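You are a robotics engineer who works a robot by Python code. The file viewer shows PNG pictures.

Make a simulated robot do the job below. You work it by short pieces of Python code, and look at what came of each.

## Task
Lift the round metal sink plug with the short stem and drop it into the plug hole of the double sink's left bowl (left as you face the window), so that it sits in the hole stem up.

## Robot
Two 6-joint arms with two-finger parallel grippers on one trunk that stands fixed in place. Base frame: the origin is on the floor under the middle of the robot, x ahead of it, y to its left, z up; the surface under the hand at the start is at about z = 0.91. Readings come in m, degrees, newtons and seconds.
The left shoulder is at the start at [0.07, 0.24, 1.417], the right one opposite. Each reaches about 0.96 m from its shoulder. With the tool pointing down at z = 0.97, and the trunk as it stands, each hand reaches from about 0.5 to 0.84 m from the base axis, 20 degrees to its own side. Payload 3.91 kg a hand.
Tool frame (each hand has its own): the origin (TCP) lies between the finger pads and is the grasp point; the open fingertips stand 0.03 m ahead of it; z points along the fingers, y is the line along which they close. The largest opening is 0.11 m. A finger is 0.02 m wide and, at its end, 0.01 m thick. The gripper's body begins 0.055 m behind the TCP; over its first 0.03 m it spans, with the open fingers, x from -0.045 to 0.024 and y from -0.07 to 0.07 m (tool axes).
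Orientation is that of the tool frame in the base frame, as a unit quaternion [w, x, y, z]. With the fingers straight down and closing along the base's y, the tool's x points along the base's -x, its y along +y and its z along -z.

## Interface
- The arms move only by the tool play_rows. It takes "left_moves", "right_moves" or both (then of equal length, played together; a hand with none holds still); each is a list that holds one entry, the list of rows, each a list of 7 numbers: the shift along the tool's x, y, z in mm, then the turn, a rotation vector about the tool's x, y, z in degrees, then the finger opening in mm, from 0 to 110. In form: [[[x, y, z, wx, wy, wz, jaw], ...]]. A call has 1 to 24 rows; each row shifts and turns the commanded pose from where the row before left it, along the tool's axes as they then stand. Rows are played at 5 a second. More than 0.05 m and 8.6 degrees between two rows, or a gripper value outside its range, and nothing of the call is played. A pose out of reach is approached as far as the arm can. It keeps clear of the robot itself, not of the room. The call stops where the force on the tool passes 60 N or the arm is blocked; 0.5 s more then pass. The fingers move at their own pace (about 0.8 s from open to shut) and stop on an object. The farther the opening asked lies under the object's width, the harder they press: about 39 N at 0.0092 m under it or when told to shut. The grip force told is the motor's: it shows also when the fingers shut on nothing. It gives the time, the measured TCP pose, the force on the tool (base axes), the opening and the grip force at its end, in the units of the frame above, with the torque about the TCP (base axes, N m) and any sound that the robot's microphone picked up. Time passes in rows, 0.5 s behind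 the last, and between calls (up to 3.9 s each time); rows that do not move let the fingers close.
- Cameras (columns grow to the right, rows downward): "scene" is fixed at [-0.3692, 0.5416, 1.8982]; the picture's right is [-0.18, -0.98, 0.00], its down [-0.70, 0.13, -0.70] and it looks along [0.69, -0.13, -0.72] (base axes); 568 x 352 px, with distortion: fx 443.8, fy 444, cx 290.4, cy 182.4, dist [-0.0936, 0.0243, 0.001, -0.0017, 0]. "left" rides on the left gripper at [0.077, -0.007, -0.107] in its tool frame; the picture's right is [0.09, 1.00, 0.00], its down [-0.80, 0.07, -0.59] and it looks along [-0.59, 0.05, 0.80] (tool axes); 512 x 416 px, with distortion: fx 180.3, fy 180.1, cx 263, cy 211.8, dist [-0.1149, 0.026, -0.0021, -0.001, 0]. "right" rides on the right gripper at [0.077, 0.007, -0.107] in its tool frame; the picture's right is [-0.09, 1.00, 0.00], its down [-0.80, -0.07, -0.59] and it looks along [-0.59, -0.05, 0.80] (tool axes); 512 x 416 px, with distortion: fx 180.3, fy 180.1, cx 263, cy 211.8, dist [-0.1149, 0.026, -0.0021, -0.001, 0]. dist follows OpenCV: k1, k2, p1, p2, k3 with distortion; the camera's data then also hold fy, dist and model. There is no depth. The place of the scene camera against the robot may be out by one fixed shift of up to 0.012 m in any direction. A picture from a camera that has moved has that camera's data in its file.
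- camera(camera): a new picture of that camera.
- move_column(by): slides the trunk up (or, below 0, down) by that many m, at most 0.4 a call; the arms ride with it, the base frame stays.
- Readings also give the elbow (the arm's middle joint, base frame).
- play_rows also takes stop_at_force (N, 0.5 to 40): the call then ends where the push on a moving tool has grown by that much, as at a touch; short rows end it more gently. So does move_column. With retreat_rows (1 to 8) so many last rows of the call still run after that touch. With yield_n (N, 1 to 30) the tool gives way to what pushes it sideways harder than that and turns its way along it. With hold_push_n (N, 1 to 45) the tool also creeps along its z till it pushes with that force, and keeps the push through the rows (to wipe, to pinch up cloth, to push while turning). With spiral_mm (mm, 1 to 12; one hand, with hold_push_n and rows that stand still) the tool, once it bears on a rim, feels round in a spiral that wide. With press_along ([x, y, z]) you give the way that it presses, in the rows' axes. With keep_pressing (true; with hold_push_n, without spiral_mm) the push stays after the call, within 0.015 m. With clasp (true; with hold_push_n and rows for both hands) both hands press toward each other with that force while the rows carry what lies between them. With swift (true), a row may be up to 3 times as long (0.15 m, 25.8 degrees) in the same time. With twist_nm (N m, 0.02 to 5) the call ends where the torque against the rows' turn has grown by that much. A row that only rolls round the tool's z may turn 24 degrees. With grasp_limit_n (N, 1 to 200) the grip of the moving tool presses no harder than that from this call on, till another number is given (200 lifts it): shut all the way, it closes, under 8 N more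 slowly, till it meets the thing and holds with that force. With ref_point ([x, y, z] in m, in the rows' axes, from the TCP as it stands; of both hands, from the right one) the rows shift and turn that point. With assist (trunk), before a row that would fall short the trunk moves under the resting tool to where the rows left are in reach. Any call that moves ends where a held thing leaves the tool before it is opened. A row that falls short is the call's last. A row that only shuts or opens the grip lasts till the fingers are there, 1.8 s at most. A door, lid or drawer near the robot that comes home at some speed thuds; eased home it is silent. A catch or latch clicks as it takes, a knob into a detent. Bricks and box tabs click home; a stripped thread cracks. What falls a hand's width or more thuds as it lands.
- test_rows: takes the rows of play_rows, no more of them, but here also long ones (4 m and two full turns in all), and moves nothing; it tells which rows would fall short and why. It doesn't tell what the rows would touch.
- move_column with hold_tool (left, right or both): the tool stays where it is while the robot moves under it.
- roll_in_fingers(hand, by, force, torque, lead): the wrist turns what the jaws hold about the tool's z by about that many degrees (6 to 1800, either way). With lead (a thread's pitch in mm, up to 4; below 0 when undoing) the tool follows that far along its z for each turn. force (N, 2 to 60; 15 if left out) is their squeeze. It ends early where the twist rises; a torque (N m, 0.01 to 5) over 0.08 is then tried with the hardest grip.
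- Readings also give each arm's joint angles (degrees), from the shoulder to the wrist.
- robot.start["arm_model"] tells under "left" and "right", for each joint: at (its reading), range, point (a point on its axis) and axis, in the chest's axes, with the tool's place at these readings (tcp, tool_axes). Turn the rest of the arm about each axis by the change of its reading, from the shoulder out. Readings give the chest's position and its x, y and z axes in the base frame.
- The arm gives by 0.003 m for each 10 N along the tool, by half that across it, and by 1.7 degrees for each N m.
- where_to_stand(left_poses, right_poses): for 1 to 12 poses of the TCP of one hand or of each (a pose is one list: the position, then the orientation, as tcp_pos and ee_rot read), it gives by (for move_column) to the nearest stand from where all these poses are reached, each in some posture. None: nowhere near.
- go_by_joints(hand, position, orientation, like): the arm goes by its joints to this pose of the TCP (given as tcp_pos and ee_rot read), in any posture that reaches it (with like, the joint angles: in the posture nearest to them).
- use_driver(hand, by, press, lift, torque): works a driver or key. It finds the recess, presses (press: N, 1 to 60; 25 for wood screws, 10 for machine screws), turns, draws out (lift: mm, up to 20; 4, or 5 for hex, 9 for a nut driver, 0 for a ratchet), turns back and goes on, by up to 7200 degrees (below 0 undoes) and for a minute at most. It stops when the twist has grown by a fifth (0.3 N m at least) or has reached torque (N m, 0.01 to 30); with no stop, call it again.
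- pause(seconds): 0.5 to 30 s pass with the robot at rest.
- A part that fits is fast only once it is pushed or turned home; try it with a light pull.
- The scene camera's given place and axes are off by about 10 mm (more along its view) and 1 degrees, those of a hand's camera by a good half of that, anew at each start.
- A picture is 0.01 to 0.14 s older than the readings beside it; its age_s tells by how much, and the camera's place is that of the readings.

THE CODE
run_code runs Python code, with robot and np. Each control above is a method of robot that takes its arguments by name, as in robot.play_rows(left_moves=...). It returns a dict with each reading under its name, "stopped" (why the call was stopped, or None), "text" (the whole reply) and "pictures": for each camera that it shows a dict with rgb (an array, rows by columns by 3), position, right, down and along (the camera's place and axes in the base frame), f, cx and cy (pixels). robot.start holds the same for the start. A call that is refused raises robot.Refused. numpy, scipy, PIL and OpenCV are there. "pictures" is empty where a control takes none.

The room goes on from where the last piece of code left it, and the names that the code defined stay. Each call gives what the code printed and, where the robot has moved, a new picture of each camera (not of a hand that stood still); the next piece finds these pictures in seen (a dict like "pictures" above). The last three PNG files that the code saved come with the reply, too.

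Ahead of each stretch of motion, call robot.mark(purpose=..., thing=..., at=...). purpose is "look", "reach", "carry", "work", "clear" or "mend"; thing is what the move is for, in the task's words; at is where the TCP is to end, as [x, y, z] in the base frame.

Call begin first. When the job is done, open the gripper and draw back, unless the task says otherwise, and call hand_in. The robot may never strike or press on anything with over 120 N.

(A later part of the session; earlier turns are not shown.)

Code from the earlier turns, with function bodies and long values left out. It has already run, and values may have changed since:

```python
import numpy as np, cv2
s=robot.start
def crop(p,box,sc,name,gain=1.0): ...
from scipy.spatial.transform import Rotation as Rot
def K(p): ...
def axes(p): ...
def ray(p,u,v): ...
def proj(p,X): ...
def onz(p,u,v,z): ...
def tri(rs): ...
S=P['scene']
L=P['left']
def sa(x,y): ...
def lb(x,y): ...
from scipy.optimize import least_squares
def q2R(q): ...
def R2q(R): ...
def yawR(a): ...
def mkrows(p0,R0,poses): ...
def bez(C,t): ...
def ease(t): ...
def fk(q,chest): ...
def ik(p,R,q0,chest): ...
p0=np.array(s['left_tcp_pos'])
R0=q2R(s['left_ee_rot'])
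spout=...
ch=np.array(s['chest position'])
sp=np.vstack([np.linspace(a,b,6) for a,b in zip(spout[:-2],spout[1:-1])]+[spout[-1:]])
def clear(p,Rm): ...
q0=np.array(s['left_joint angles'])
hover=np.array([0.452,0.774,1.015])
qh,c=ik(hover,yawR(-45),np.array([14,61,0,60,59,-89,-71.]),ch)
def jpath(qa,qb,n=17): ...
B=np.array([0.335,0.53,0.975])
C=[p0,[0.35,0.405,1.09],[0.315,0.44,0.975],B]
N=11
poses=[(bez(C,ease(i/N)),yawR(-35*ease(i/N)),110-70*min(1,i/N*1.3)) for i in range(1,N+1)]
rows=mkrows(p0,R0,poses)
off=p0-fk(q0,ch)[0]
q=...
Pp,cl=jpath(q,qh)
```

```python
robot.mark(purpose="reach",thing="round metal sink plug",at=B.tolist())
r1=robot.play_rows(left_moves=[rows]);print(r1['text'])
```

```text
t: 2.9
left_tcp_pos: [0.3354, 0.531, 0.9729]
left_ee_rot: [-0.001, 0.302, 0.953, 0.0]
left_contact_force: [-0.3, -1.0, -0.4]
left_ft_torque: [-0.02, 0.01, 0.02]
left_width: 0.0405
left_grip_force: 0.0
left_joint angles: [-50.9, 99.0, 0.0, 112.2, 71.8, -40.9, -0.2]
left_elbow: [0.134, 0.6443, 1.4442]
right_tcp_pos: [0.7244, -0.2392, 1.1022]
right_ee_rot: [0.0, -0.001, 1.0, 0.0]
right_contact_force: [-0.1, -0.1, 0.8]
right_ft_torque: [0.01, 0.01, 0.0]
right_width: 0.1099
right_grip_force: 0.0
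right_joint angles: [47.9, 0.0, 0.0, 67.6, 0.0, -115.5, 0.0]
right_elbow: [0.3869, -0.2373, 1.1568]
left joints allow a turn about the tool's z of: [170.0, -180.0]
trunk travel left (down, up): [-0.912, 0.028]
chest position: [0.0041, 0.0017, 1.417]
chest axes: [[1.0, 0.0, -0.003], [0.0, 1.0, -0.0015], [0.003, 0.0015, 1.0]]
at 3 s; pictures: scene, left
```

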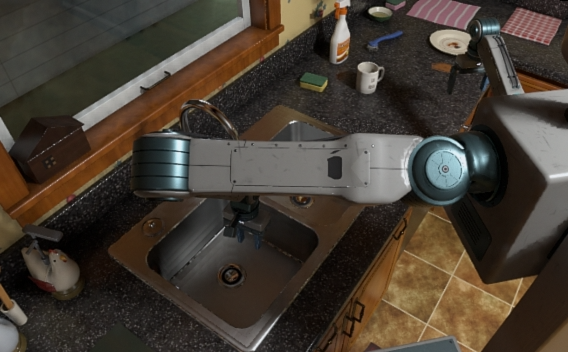

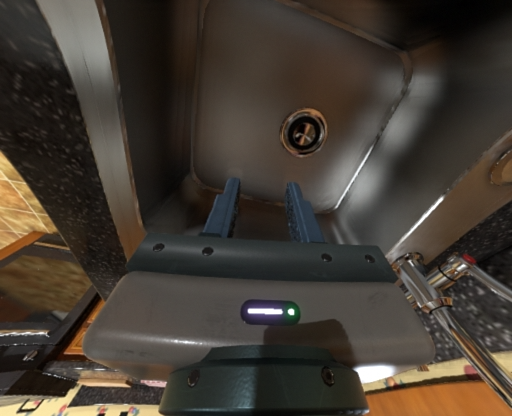

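```python
L1=seen['left'];S1=seen['scene']
crop(L1,(270,100,340,170),12,'a.png',1.4)
crop(L1,(200,165,330,245),8,'b.png',1.6)
crop(L1,(392,130,512,330),5,'c.png',1.5)
print(tri([ray(L,*lb(243,217)),ray(L1,303,132)]))
print('red',tri([ray(L,*lb(520,738)),ray(L1,469,260)]))
print(proj(L1,[[.455,.777,.92]]))
def tool(r): return np.array(r['left_tcp_pos']),q2R(r['left_ee_rot'])
p,R=tool(r1)
print(proj(L1,p+R.apply([[0,.02025,.03],[0,-.02025,.03]])))
Pp,cl=jpath(np.array(r1['left_joint angles']),qh);print(np.c_[Pp.round(3),cl][::2])
```

```text
(array([0.3718, 0.5971, 0.7202]), [0.0013, 0.0013])
red (array([0.5407, 0.708 , 0.9583]), [0.0015, 0.0015])
[[527.49856662 162.95167851]]
[[286.06584466 191.30595528]
 [239.87580325 187.76112719]]
[[0.335 0.529 0.978 0.064]
 [0.375 0.592 0.996 0.066]
 [0.401 0.65  1.016 0.076]
 [0.416 0.701 1.032 0.075]
 [0.423 0.741 1.042 0.087]
 [0.426 0.77  1.043 0.096]
 [0.429 0.785 1.038 0.098]
 [0.437 0.786 1.027 0.091]
 [0.452 0.774 1.015 0.072]]
at 3 s; pictures: a.png, b.png, c.png
```

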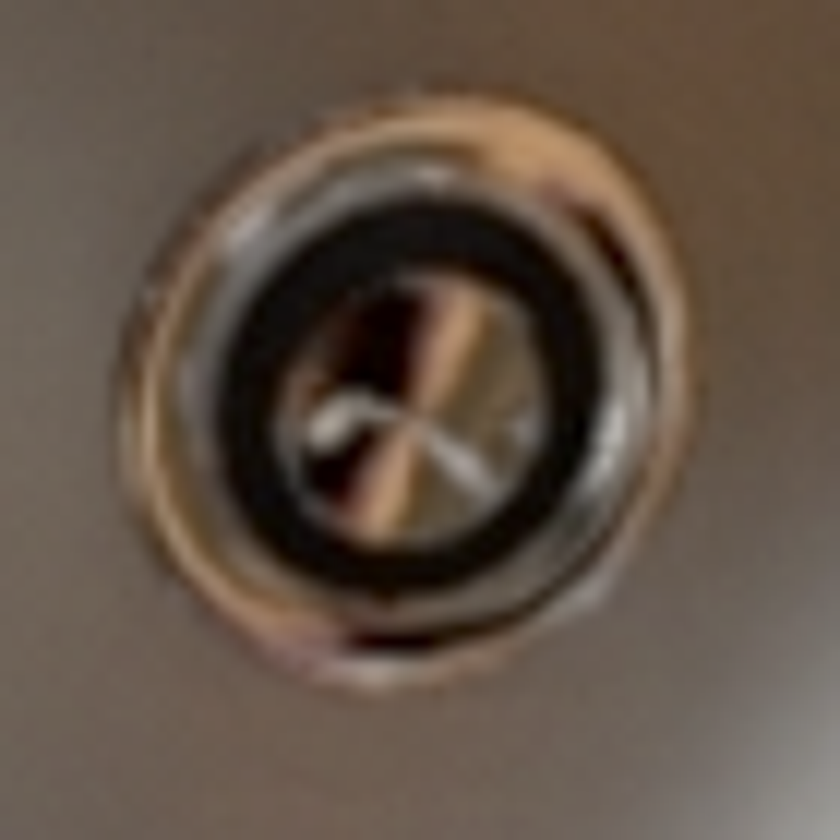

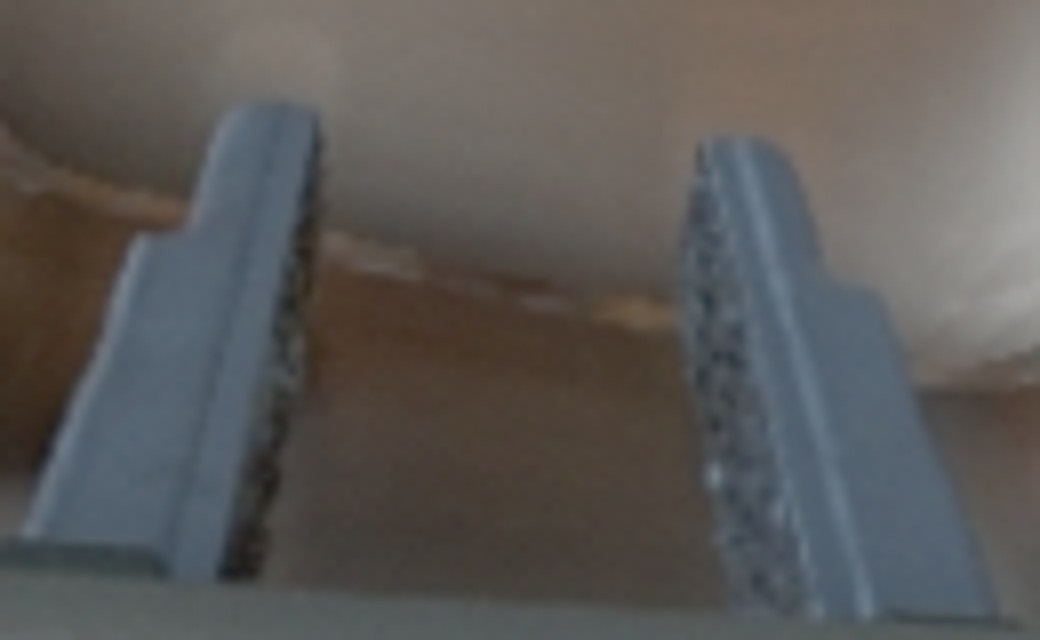

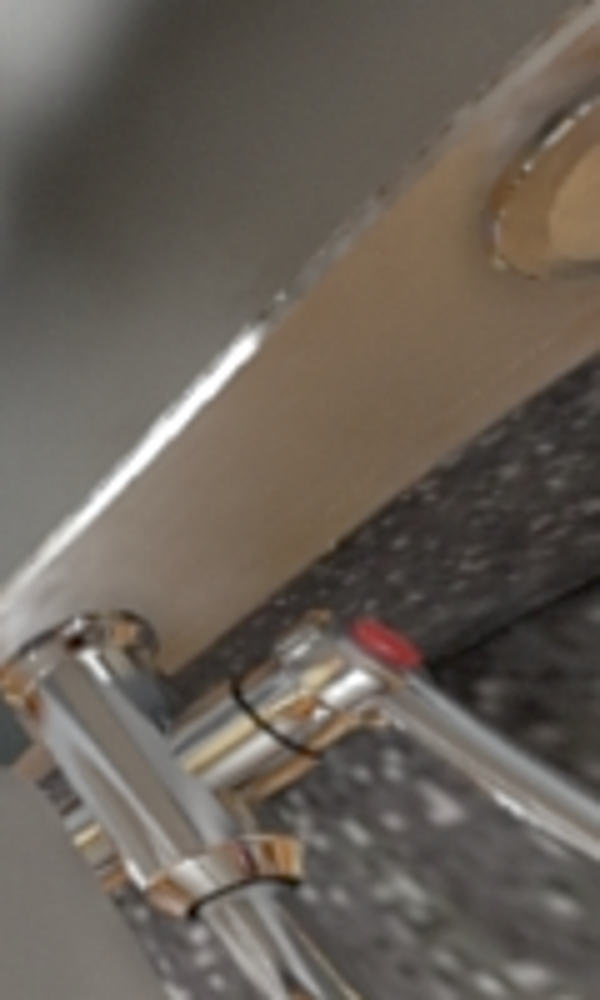

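```python
hover=np.array([0.455,0.779,1.01])
qh,c=ik(hover,yawR(-45),qh,ch)
robot.mark(purpose="reach",thing="round metal sink plug",at=hover.tolist())
r2=robot.go_by_joints(hand='left',position=hover.tolist(),orientation=[float(x) for x in R2q(yawR(-45))],like=[float(x) for x in qh.round(1)]);print(r2['text'])
```

```text
t: 7.1
left_tcp_pos: [0.4547, 0.7796, 1.0096]
left_ee_rot: [0.0, 0.383, 0.924, -0.001]
left_contact_force: [-0.8, -0.5, -0.3]
left_ft_torque: [-0.01, -0.02, -0.02]
left_width: 0.0405
left_grip_force: 0.0
left_joint angles: [14.7, 60.6, 0.0, 58.2, 57.5, -87.9, -72.5]
left_elbow: [0.1434, 0.5971, 1.2285]
right_tcp_pos: [0.7242, -0.239, 1.1024]
right_ee_rot: [0.0, -0.001, 1.0, 0.0]
right_contact_force: [0.8, 0.8, -0.4]
right_ft_torque: [-0.01, 0.02, 0.03]
right_width: 0.1099
right_grip_force: 0.0
right_joint angles: [47.9, 0.1, 0.0, 67.7, 0.0, -115.6, 0.0]
right_elbow: [0.3869, -0.2373, 1.1568]
trunk travel left (down, up): [-0.912, 0.028]
chest position: [0.0036, 0.0018, 1.4162]
chest axes: [[1.0, 0.0, -0.003], [0.0, 1.0, -0.0018], [0.003, 0.0018, 1.0]]
at 7 s; pictures: scene, left
```

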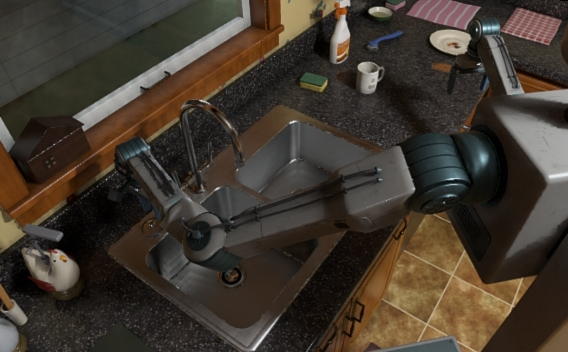

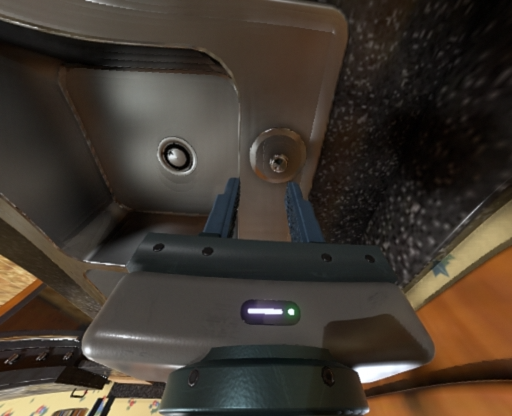

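```python
L2=seen['left'];S2=seen['scene']
def avg(cam,n=6):
    ps=[robot.camera(camera=cam)['pictures'][cam] for i in range(n)]
    p=dict(ps[-1]);p['rgb']=np.mean([a['rgb'].astype(float) for a in ps],0);return p
L2=avg('left',4)
crop(L2,(242,120,314,192),14,'a.png',1.6)
crop(L2,(150,130,204,184),16,'b.png',1.4)
crop(L2,(0,0,512,416),2,'c.png',1.6)
print({k:v for k,v in L2.items() if k!='rgb'})
```

```text
{'position': array([0.3965, 0.8286, 1.1155]), 'right': array([ 0.6436,  0.7654, -0.0018]), 'down': array([ 0.6162, -0.5167,  0.5945]), 'along': array([ 0.454 , -0.3837, -0.8042]), 'f': 180.3, 'cx': 263.0, 'cy': 211.8, 'fy': 180.1, 'dist': array([-0.1149,  0.026 , -0.0021, -0.001 ,  0.    ]), 'model': 'radial', 'age_s': 0.045}
at 7 s; pictures: a.png, b.png, c.png
```

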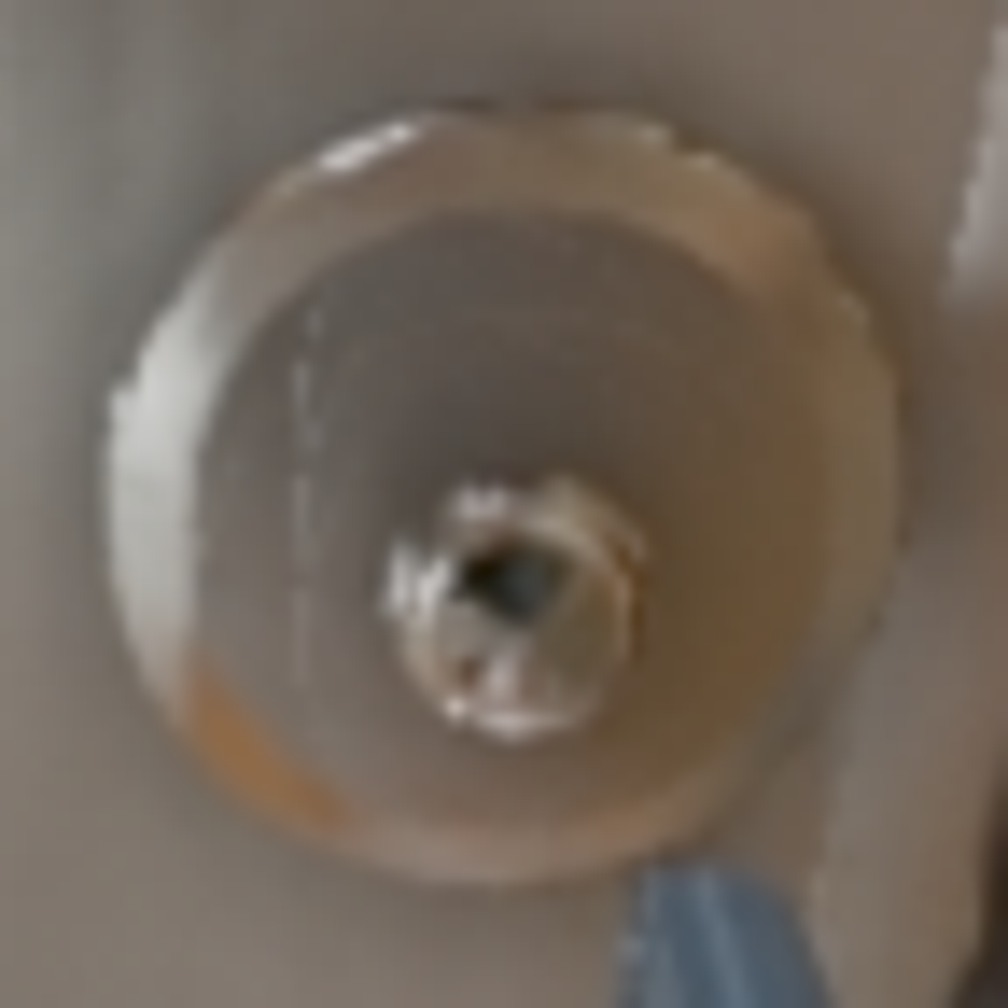

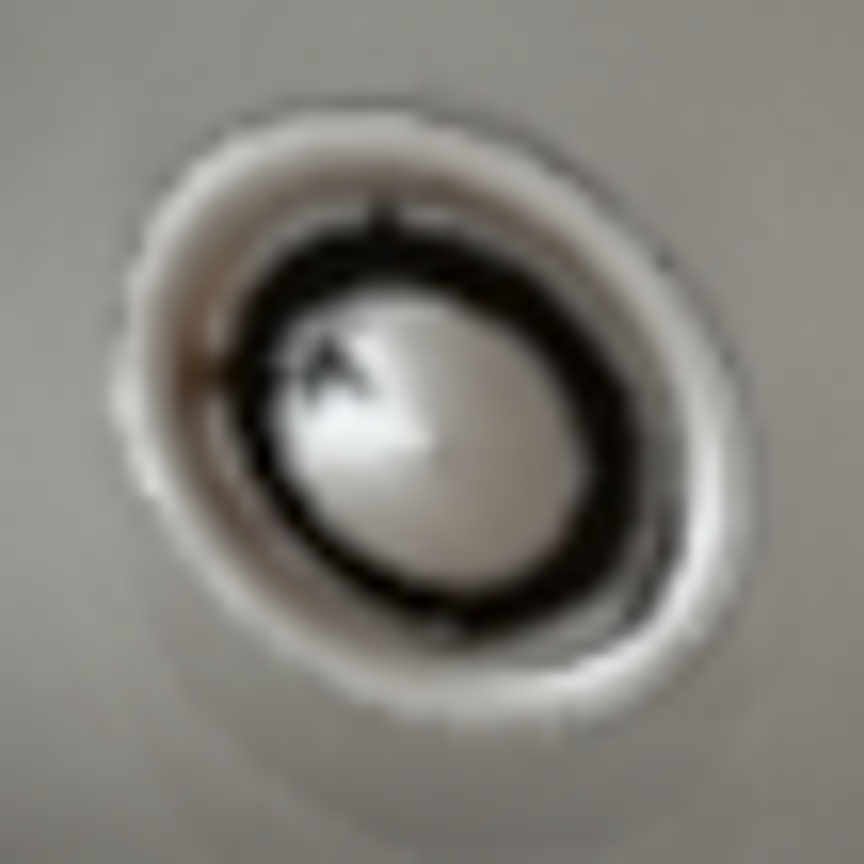

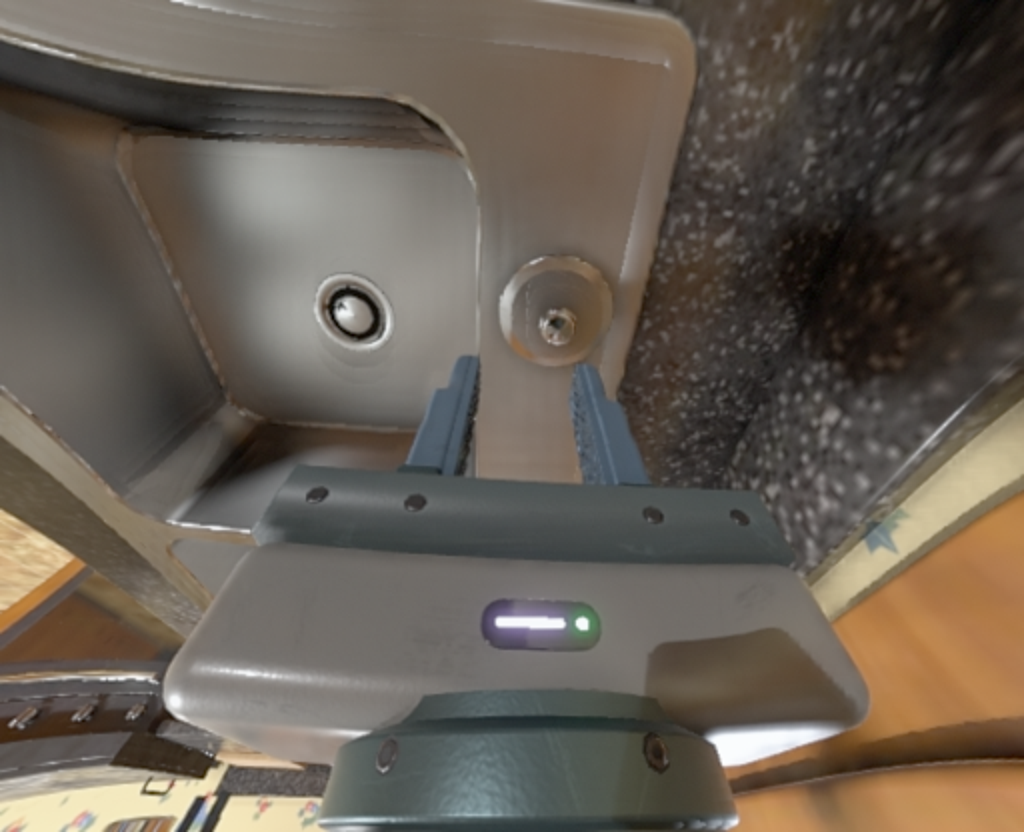

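```python
def px(o,sc,pts): return np.array(o)+np.array(pts,float)/sc-.5
def corr(p,e):
    A=axes(p);U,_,Vt=np.linalg.svd(A);A=U@Vt
    A2=A@Rot.from_rotvec(e[3:6]).as_matrix();q=dict(p);q['position']=p['position']+A@e[:3]
    q['right'],q['down'],q['along']=A2.T;return q
def und(p,uv):
    x=cv2.undistortPointsIter(np.array(uv,float).reshape(-1,1,2),K(p),np.array(p['dist']),None,None,(3,100,1e-10))[:,0]
    return np.c_[x,np.ones(len(x))]
def circ_res(p,uv,c):
    d=und(p,uv)@axes(p).T;o=p['position'];t=(c[2]-o[2])/d[:,2];X=o+d*t[:,None]
    v=X[:,:2]-c[:2];Y=np.c_[c[:2]+v/np.linalg.norm(v,axis=1)[:,None]*c[3],np.full(len(v),c[2])]
    return (np.linalg.norm(v,axis=1)-c[3])/t*p['f']
def intool(p,r):
    t,R=tool(r);q=dict(p);q['position']=R.inv().apply(p['position']-t)
    for k in('right','down','along'):q[k]=R.inv().apply(p[k])
    return q
for a,b in((L,s),(L1,r1),(L2,r2)):
    q_=intool(a,b);print(q_['position'].round(4),q_['along'].round(4),q_['right'].round(4))
LT=intool(L2,r2)
circ={'plug':[(L2,px((242,120),14,[(105,480),(125,385),(200,270),(320,160),(420,115),(520,105),(660,125),(800,215),(870,320),(900,450),(880,620),(720,800),(620,860),(500,885),(350,855),(220,775),(140,660)])),
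 (L,px((395,155),16,[(160,480),(170,390),(215,310),(300,240),(420,185),(510,175),(590,210),(620,290),(605,370),(560,460),(430,550),(310,590),(210,565)])),
 (L1,px((392,130),5,[(590,100),(545,135),(505,185),(488,230),(500,268)]))],
 'drain':[(L1,px((270,100),12,[(115,420),(140,300),(220,190),(330,118),(450,92),(570,120),(660,220),(693,350),(675,480),(600,600),(490,670),(370,690),(260,655),(160,550)])),
 (L2,px((150,130),16,[(112,380),(130,270),(190,165),(280,115),(380,110),(500,145),(620,230),(710,350),(752,490),(730,610),(650,695),(520,725),(400,705),(260,625),(150,490)])),
 (L,px((280,70),5,[(163,230),(180,170),(215,138),(255,128),(300,148),(325,200),(312,255),(275,293),(230,303),(185,280)]))],
 'black':[(L1,px((270,100),12,[(215,420),(240,320),(320,230),(430,195),(530,220),(595,310),(605,400),(570,500),(480,575),(380,597),(280,560),(230,490)])),
 (L2,px((150,130),16,[(225,370),(245,290),(310,235),(400,222),(500,255),(590,335),(640,450),(625,560),(560,620),(470,642),(370,610),(280,525),(238,440)]))]}
pts={'apex':[(L1,px((270,100),12,(412,420))),(L2,px((150,130),16,(430,442))),(L,px((280,70),5,(245,220)))],
 'red':[(L1,px((392,130),5,(385,645))),(L,px((280,70),5,(520,738)))],
 'knob':[(L2,px((242,120),14,(515,630))),(L,px((395,155),16,(490,465)))]}
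mir=[(px((200,165),8,[(320,108),(703,140)]),0.02025,0),(px((110,150),4,[(358,102),(865,143)]),0.05515,0)]
screws=px((110,150),4,[(195,388),(392,404),(867,429),(1040,433)])
init={'plug':[.46,.785,.92,.03],'drain':[.37,.59,.74,.04],'black':[.37,.59,.74,.03],'apex':[.37,.59,.74],'red':[.54,.7,.96],'knob':[.46,.785,.95]}
def solve():
    names=list(circ)+list(pts)
    x0=np.r_[np.zeros(6),.007,.03,.024,-.06,.02,.04,np.concatenate([init[n] for n in names])]
    def un(x):
        o={};i=12
        for n in names:o[n]=x[i:i+len(init[n])];i+=len(init[n])
        return o
    def f(x):
        e=x[:6];o=un(x);r=[e[:3]/.004,e[3:]/np.radians(.5),[(x[6]-.007)/.003,(x[7]-.03)/.001,(x[8]-.024)/.002]]
        for n in circ:
            for p,uv in circ[n]: r.append(circ_res(corr(p,e),uv,o[n])/.8)
        for n in pts:
            for p,uv in pts[n]: r.append((proj(corr(p,e),o[n])[0]-uv)/.8)
        T=corr(LT,e)
        for uv,h,_ in mir: r.append((proj(T,np.array([[x[6],-h,x[7]],[x[6],h,x[7]]]))-uv).ravel()/.6)
        r.append((proj(T,np.array([[x[8],y,x[9]] for y in(-x[11],-x[10],x[10],x[11])]))-screws).ravel()/1.5)
        return np.concatenate(r)
    so=least_squares(f,x0,x_scale=.001);sd=np.sqrt(np.diag(np.linalg.inv(so.jac.T@so.jac)))
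    print('cost',so.cost,len(so.fun),'e',(so.x[:3]*1000).round(1),np.degrees(so.x[3:6]).round(2),so.x[6:12].round(4))
    o=un(so.x);d=un(sd)
    for n in names:print(n,o[n].round(4),d[n].round(4))
    return so.x[:6],o
E,G=solve()
```

```text
[ 0.0763 -0.0079 -0.106 ] [-0.5912  0.0497  0.805 ] [0.0877 0.9961 0.003 ]
[ 0.0774 -0.0071 -0.1077] [-0.5925  0.0534  0.8038] [ 0.0878  0.9961 -0.0013]
[ 0.0757 -0.0067 -0.1059] [-0.5917  0.0515  0.8046] [ 0.0866  0.9963 -0.0001]
cost 22.165047204222144 138 e [0.1 4.3 0.2] [-0.52 -0.01  0.16] [ 0.0022  0.0301  0.0223 -0.0667  0.0214  0.0391]
plug [0.4674 0.7913 0.9121 0.0336] [0.0011 0.0012 0.0014 0.0002]
drain [0.3786 0.5937 0.7377 0.0444] [0.0009 0.0012 0.0017 0.0003]
black [0.3783 0.5939 0.7374 0.0299] [0.0009 0.0013 0.0018 0.0003]
apex [0.3793 0.5934 0.7393] [0.0013 0.0016 0.003 ]
red [0.5497 0.7097 0.9597] [0.0035 0.0025 0.0024]
knob [0.4674 0.7904 0.9337] [0.0014 0.0014 0.0023]
at 7 s; pictures: none, as the robot has not moved
```

```python
p,R=tool(r2)
g=np.array([0.4674,0.7908,0.954])
C=[p,[g[0],g[1],1.0],[g[0],g[1],0.985],g];N=7
rows=mkrows(p,R,[(bez(C,ease(i/N)),yawR(-45),40) for i in range(1,N+1)])
t=robot.test_rows(left_moves=[rows])['text'];print(t)
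if 'every row' in t:
    robot.mark(purpose="reach",thing="round metal sink plug",at=g.tolist())
    r3=robot.play_rows(left_moves=[rows]);print(r3['text'])
    L3=avg('left',4);crop(L3,(210,130,320,240),9,'a.png',1.6)
```

```text
every row is in reach
t: 9.0
left_tcp_pos: [0.4677, 0.7916, 0.9551]
left_ee_rot: [0.0, 0.383, 0.924, -0.002]
left_contact_force: [0.9, 0.0, 0.6]
left_ft_torque: [-0.02, 0.0, -0.02]
left_width: 0.0405
left_grip_force: 0.1
left_joint angles: [22.9, 53.9, 0.0, 44.6, 48.7, -83.4, -80.5]
left_elbow: [0.1816, 0.569, 1.201]
right_tcp_pos: [0.7242, -0.2391, 1.1023]
right_ee_rot: [0.0, -0.001, 1.0, 0.0]
right_contact_force: [-0.5, 0.7, -0.3]
right_ft_torque: [-0.02, -0.02, -0.02]
right_width: 0.1099
right_grip_force: 0.0
right_joint angles: [47.9, 0.1, 0.0, 67.8, 0.0, -115.6, 0.0]
right_elbow: [0.3869, -0.2373, 1.1568]
left joints allow a turn about the tool's z of: [90.0, -250.0]
trunk travel left (down, up): [-0.912, 0.028]
chest position: [0.0039, 0.0017, 1.4162]
chest axes: [[1.0, 0.0, -0.0032], [0.0, 1.0, -0.0018], [0.0032, 0.0018, 1.0]]
at 9 s; pictures: scene, left, a.png
```

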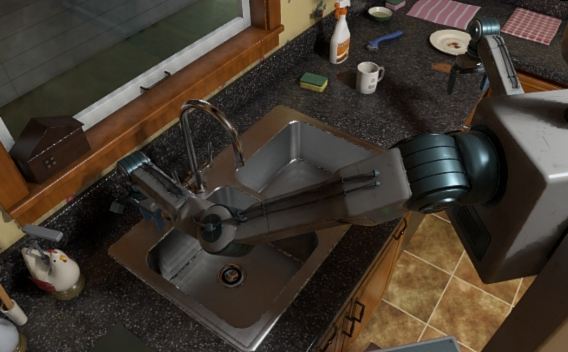

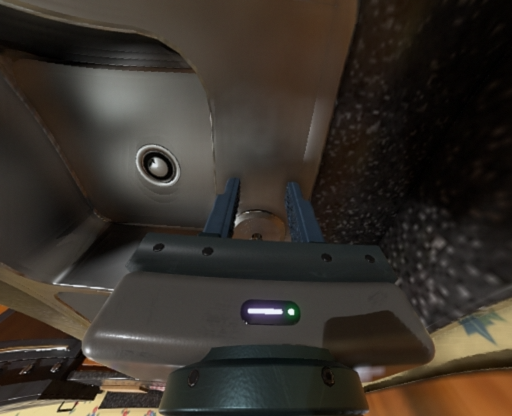

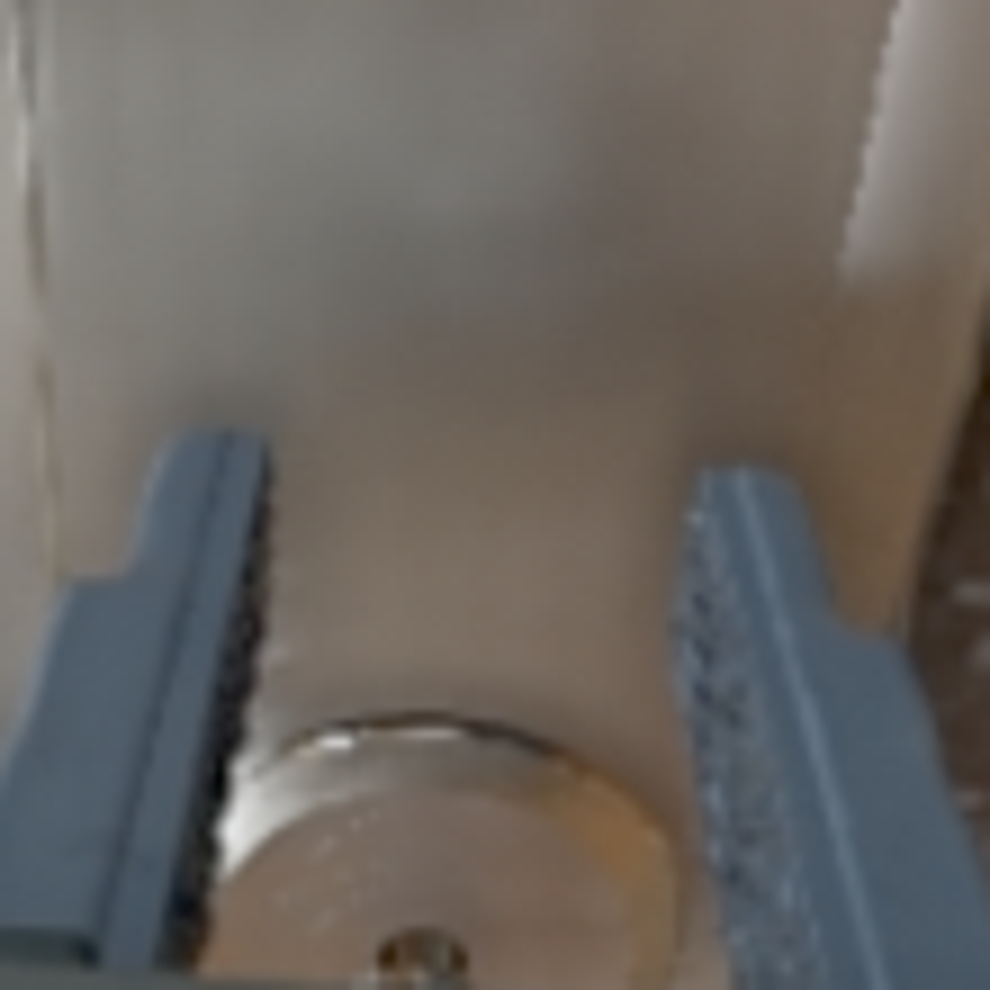

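```python
S3=avg('scene',4)
c3=corr(L3,E)
print('expected',proj(c3,[G['plug'][:3],G['knob'],G['drain'][:3]]))
uv=px((210,130),9,[(245,775),(310,730),(420,715),(520,735),(600,770),(660,825),(680,900),(672,970)])
X=np.array([onz(c3,*u,0.912) for u in uv]);print(X.round(4))
for fixR in (None,0.0336):
    so=least_squares(lambda c:np.linalg.norm(X[:,:2]-c[:2],axis=1)-(fixR or c[2]),[.53,.73,.033]);print(so.x,so.fun.round(4))
print('stem',onz(c3,*px((210,130),9,(422,960)),0.917))
crop(S3,(110,140,240,270),8,'a.png',1.6)
crop(S2,(110,140,240,270),8,'b.png',1.6)
crop(L3,(130,138,184,192),16,'c.png',1.4)
```

```text
expected [[261.93028806 176.7064771 ]
 [260.93317898 188.92619775]
 [157.11041549 166.18175409]]
[[0.4848 0.741  0.912 ]
 [0.485  0.7516 0.912 ]
 [0.4916 0.7628 0.912 ]
 [0.5013 0.7698 0.912 ]
 [0.5114 0.7738 0.912 ]
 [0.5229 0.7742 0.912 ]
 [0.5346 0.7687 0.912 ]
 [0.5441 0.7606 0.912 ]]
[0.516982   0.74155938 0.03281181] [-0.0006  0.0007  0.0003 -0.0005 -0.0001  0.0003 -0.0004  0.0003]
[0.51730557 0.74061479 0.033     ] [-0.0011  0.0006  0.0004 -0.0003  0.0001  0.0004 -0.0006 -0.0002]
stem [0.51783775 0.74012385 0.917     ]
at 9 s; pictures: a.png, b.png, c.png
```

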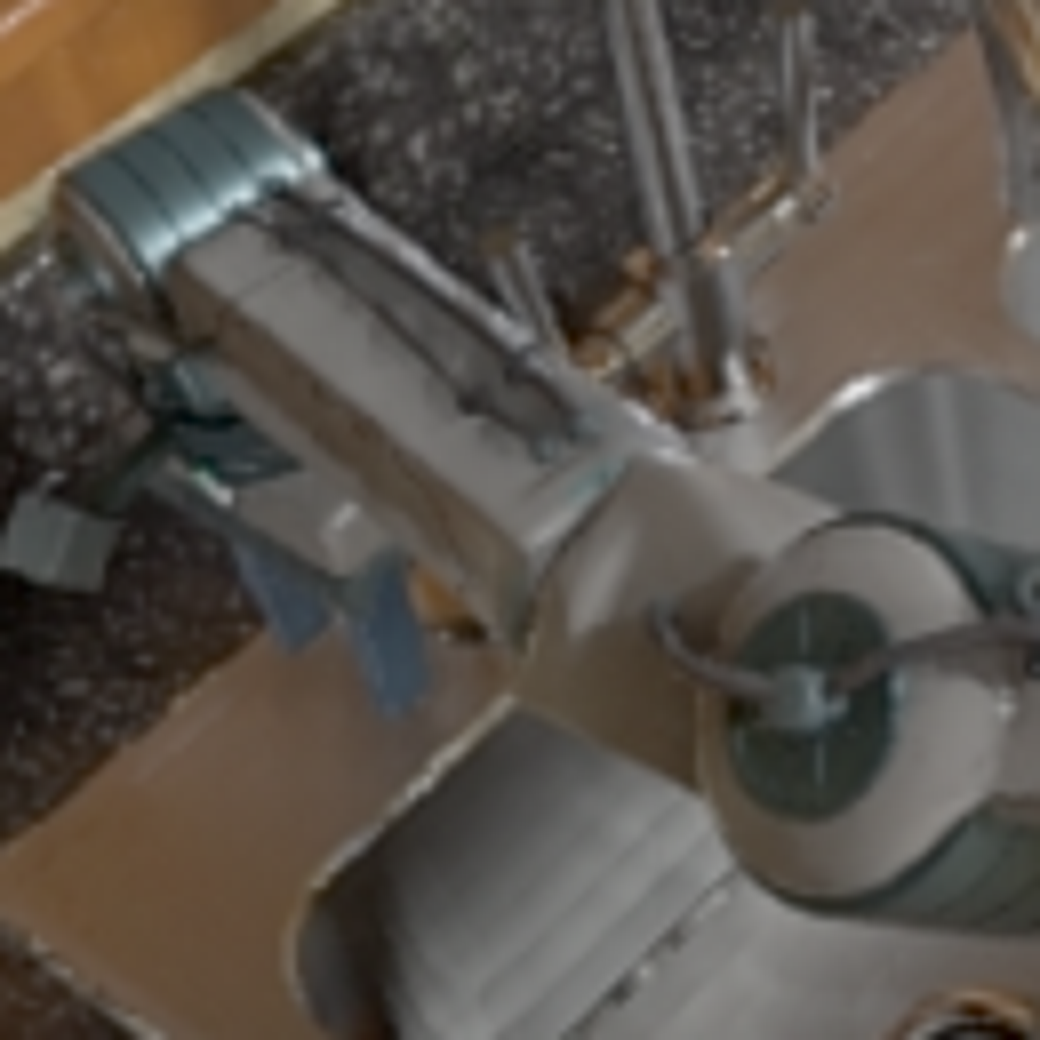

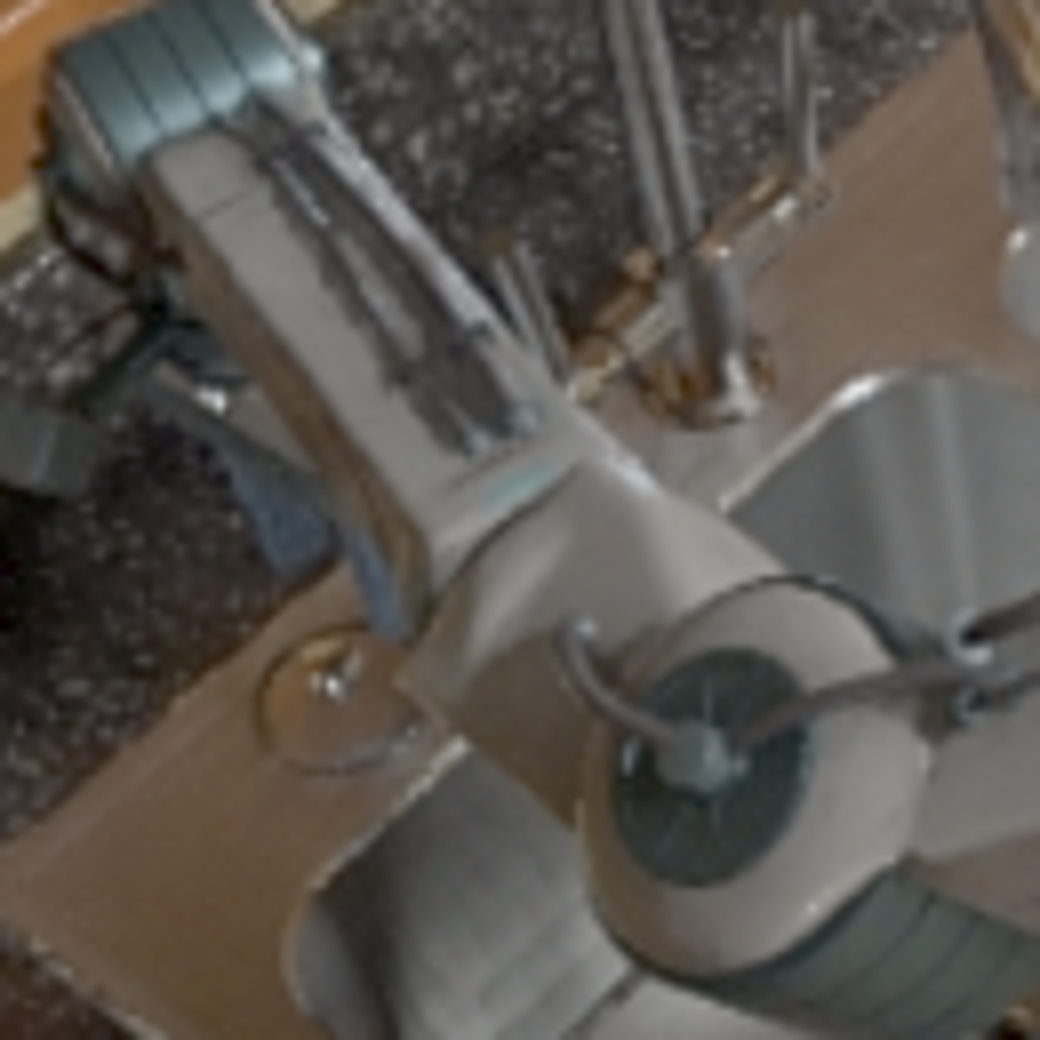

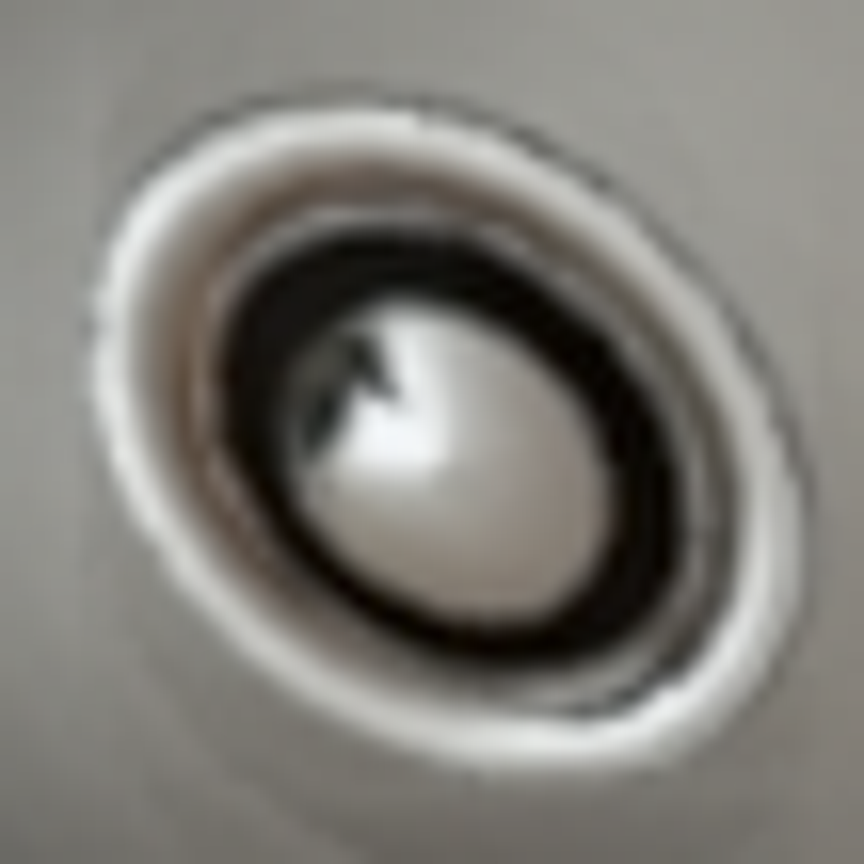

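```python
circ['drain'].append((L3,px((130,138),16,[(92,350),(105,250),(160,160),(260,112),(370,103),(500,135),(640,225),(750,350),(803,500),(790,640),(700,745),(560,770),(400,738),(250,640),(130,490)])))
circ['black'].append((L3,px((130,138),16,[(217,370),(235,290),(300,237),(400,222),(510,258),(620,350),(682,480),(672,590),(600,655),(500,668),(380,630),(280,540),(230,450)])))
circ['plug2']=[(L3,uv)];init['plug2']=[.517,.741,.912,.033]
del circ['plug2']
E,G=solve()
c2=corr(L2,E);c3=corr(L3,E)
inner2=px((242,120),14,[(195,480),(215,390),(290,290),(400,225),(520,207),(660,230),(770,310),(350,810),(500,845),(200,650)])
so=least_squares(lambda c:circ_res(c2,inner2,np.r_[G['plug'][:2],c]),[.917,.026]);print('top z,R',so.x,so.fun.round(1));ztop,Rtop=so.x
inner3=px((210,130),9,[(225,880),(280,825),(350,793),(430,787),(520,800),(580,840),(620,900),(628,960)])
so=least_squares(lambda c:np.r_[circ_res(c3,inner3,np.r_[c[:2],ztop+c[2],Rtop]),circ_res(c3,uv,np.r_[c[:2],G['plug'][2]+c[2],G['plug'][3]])],[.517,.741,0]);print('new',so.x,so.fun.round(1))
# scene calibration
kn=[(G['plug'][:3],(152,226.4)),(G['drain'][:3],sa(567,702)),(G['red'],sa(355,362))]
ES=least_squares(lambda e:np.r_[e[:3]/.01,e[3:]/np.radians(1),np.concatenate([(proj(corr(S,e),X)[0]-u)/.5 for X,u in kn])],np.zeros(6),x_scale=.001).x
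cS=corr(S,ES);print(ES)
lev=tri([ray(cS,*px((110,140),8,(500,243))),ray(corr(L,E),*lb(628,870))]);print('lever top',lev)
lv=np.array([-.7071,.7071,0]);nv=np.array([.7071,.7071,0])
for n_,X in(('lever',lev[0]),('red',G['red']),('plug',np.array([.517,.741,0])),('drain',G['drain'][:3])):print(n_,'l',X@lv,'n',X@nv)
print('lever line in L1',proj(corr(L1,E),[G['red']-.008*lv+(lev[0]-G['red']+.008*lv)*t for t in(0,.25,.5,1)]),'seen (511.5,295)')
print('bowl left rim l',[ (onz(c2,*u,0.911)@lv).round(3) for u in((100,42),(150,46),(190,48))],'floor',[ (onz(c2,*u,0.742)@lv).round(3) for u in((100,69),(150,71),(200,74))])
```

```text
cost 25.65650143624873 166 e [ 0.1  3.9 -0.1] [-0.56 -0.01  0.19] [ 0.0027  0.0301  0.0225 -0.0664  0.0216  0.0394]
plug [0.4672 0.7915 0.9122 0.0336] [0.0011 0.0012 0.0014 0.0002]
drain [0.3786 0.594  0.737  0.0445] [0.0009 0.0012 0.0015 0.0002]
black [0.3785 0.5941 0.7364 0.0299] [0.0009 0.0012 0.0016 0.0003]
apex [0.3791 0.5936 0.7392] [0.0013 0.0015 0.003 ]
red [0.5496 0.71   0.9597] [0.0034 0.0025 0.0024]
knob [0.4672 0.7906 0.9336] [0.0014 0.0014 0.0023]
top z,R [0.91665578 0.02731196] [-0.8 -0.   0.2  0.1 -0.2  0.2  0.3  0.   0.1  0. ]
new [ 0.51909822  0.73910075 -0.00368169] [-0.1 -0.4 -0.1 -0.4  0.3 -0.4 -0.9 -0.6 -0.6  0.8  0.5 -0.1  0.3  0.7 -0.1  0.5]
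[-0.00143116  0.00052469  0.00172032 -0.00752633 -0.00482024  0.00466493]
lever top (array([0.5485, 0.7105, 1.0432]), [0.0005, 0.0005])
lever l 0.11455020000000003 n 0.8902388999999999
red l 0.11344677106054185 n 0.890672115847035
plug l 0.1583904 n 0.8895318
drain l 0.15225870039218337 n 0.6877363812966203
lever line in L1 [[462.79553552 262.31643332]
 [480.68584761 275.62688399]
 [505.3835948  292.60569094]
 [619.6809856  359.28813791]] seen (511.5,295)
bowl left rim l [np.float64(0.326), np.float64(0.326), np.float64(0.326)] floor [np.float64(0.31), np.float64(0.311), np.float64(0.309)]
at 9 s; pictures: none, as the robot has not moved
```

```python
def ori(yaw,tilt): return yawR(yaw)*Rot.from_euler('y',-tilt,degrees=True)
print(ori(-45,20).apply([0,0,1]))
gp=np.array([0,0,0.021])
p,R=tool(r3);a=p+R.apply(gp);b=np.array([0.5172,0.7410,0.9325])
N=8;poses=[]
for i in range(1,N+1):
    u=ease(i/N);Ri=ori(-45,20*ease(min(1,i/N*1.1)));x=a+(b-a)*u+[0,0,.004*np.sin(np.pi*u)]
    poses.append((x-Ri.apply(gp),Ri,40))
    pc=poses[-1][0]+Ri.apply([-.045,0,-.055]);print(x.round(3),'body l',(pc@lv).round(3))
rows=mkrows(p,R,poses)
t=robot.test_rows(left_moves=[rows])['text'];print(t)
if 'every row' in t and ori(-45,20).apply([0,0,1])@lv<0:
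    robot.mark(purpose="reach",thing="round metal sink plug",at=poses[-1][0].tolist())
    r4=robot.play_rows(left_moves=[rows]);print(r4['text'])
    L4=avg('left',4);crop(L4,(210,125,320,235),9,'a.png',1.6)
```

```text
[ 0.24184476 -0.24184476 -0.93969262]
[0.47  0.79  0.935] body l 0.183
[0.475 0.784 0.936] body l 0.178
[0.483 0.776 0.937] body l 0.172
[0.492 0.766 0.937] body l 0.165
[0.502 0.757 0.936] body l 0.157
[0.51  0.748 0.935] body l 0.15
[0.515 0.743 0.933] body l 0.145
[0.517 0.741 0.932] body l 0.142
every row is in reach
t: 11.2
left_tcp_pos: [0.5119, 0.7452, 0.9517]
left_ee_rot: [0.159, 0.377, 0.91, -0.065]
left_contact_force: [-1.1, 0.5, -0.5]
left_ft_torque: [-0.04, 0.05, -0.01]
left_width: 0.0405
left_grip_force: 0.1
left_joint angles: [23.0, 52.9, 0.0, 42.8, 67.8, -79.2, -84.7]
left_elbow: [0.1838, 0.5655, 1.1971]
right_tcp_pos: [0.7241, -0.2391, 1.1023]
right_ee_rot: [0.0, -0.001, 1.0, 0.0]
right_contact_force: [-0.1, -0.7, -0.2]
right_ft_torque: [0.04, 0.01, -0.02]
right_width: 0.1099
right_grip_force: 0.1
right_joint angles: [47.9, 0.1, 0.0, 67.8, 0.0, -115.6, 0.0]
right_elbow: [0.3869, -0.2373, 1.1568]
left joints allow a turn about the tool's z of: [80.0, -250.0]
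trunk travel left (down, up): [-0.912, 0.028]
chest position: [0.0037, 0.0015, 1.4163]
chest axes: [[1.0, 0.0001, -0.003], [-0.0001, 1.0, -0.0016], [0.003, 0.0016, 1.0]]
at 11 s; pictures: scene, left, a.png
```

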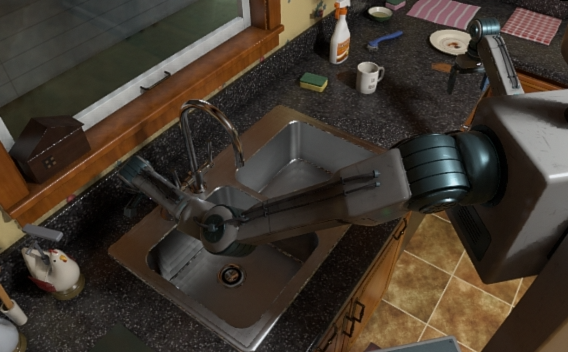

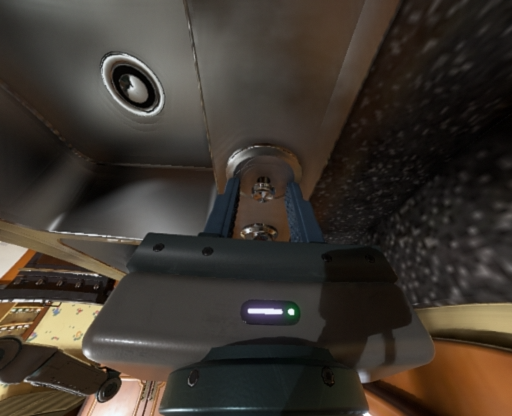

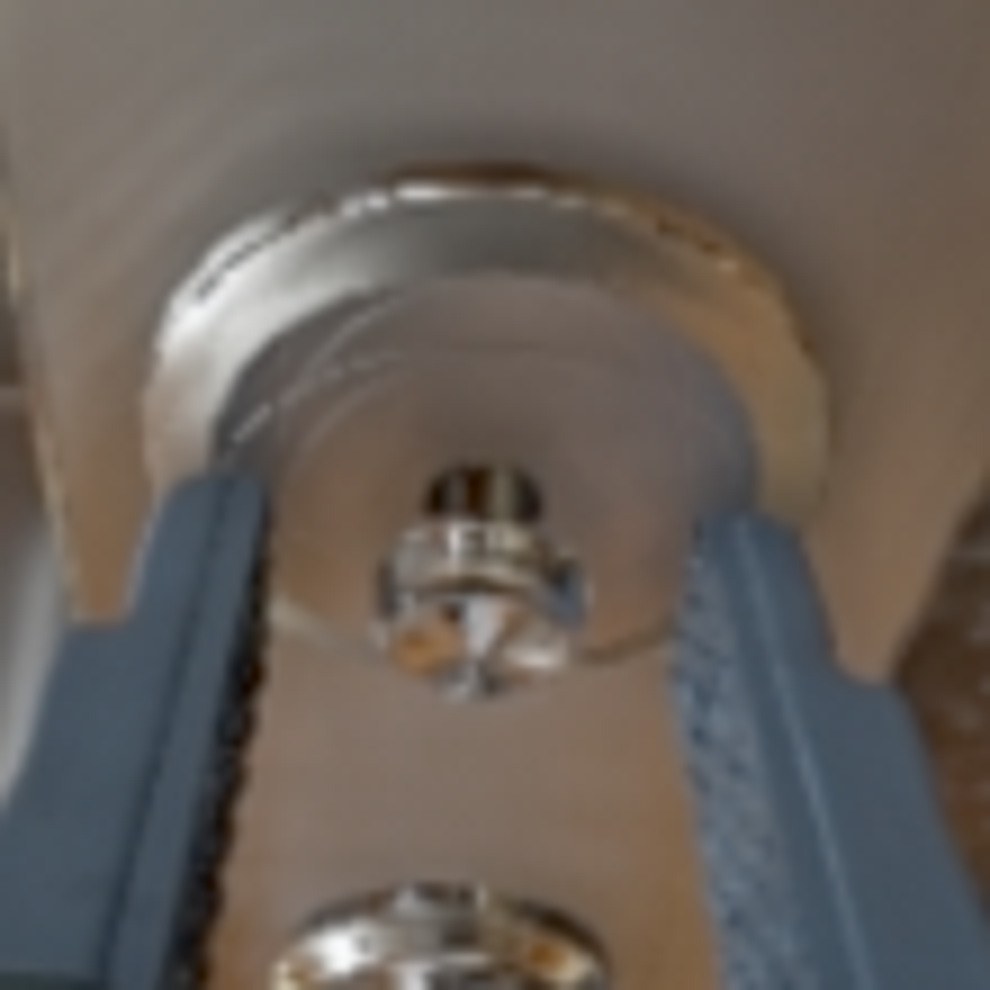

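```python
c4=corr(L4,E)
out4=px((210,125),9,[(145,430),(160,330),(210,255),(300,200),(400,172),(500,165),(620,185),(730,240),(795,320),(828,420),(815,510)])
in4=px((210,125),9,[(215,430),(245,360),(320,305),(420,275),(520,272),(620,295),(700,345),(750,420),(757,480),(620,657),(330,635)])
print(least_squares(lambda c:circ_res(c4,out4,np.r_[c,G['plug'][3]]),[.517,.741,.912]).x)
so=least_squares(lambda c:circ_res(c4,in4,np.r_[c,Rtop]),[.517,.741,.912]);print(so.x,so.fun.round(1))
pc=so.x
for z in (.917,.92,.925,.93,.935,.94):print(z,((proj(c4,[[pc[0],pc[1],z],np.r_[pc[:2],z]+.01*lv])+.5-[210,125])*9).round(0).tolist())
p,R=tool(r4);print('tip',p+R.apply([0,0,.03]),'knob in tool',R.inv().apply(np.r_[pc[:2],.93]-p))
crop(L4,(92,44,172,124),11,'a.png',1.4)
```

```text
[0.51685768 0.7390656  0.91431204]
[0.517397   0.73857489 0.91940598] [-1.1  0.   0.2  0.3  0.5  0.6  0.1 -0.7 -1.3  1.4 -0.1]
0.917 [[484.0, 481.0], [493.0, 406.0]]
0.92 [[484.0, 504.0], [492.0, 429.0]]
0.925 [[482.0, 543.0], [491.0, 468.0]]
0.93 [[481.0, 583.0], [490.0, 510.0]]
0.935 [[480.0, 625.0], [489.0, 553.0]]
0.94 [[478.0, 669.0], [487.0, 597.0]]
tip [0.51911301 0.73805253 0.92347083] knob in tool [-0.00072097 -0.00083343  0.02331919]
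at 11 s; pictures: a.png
```

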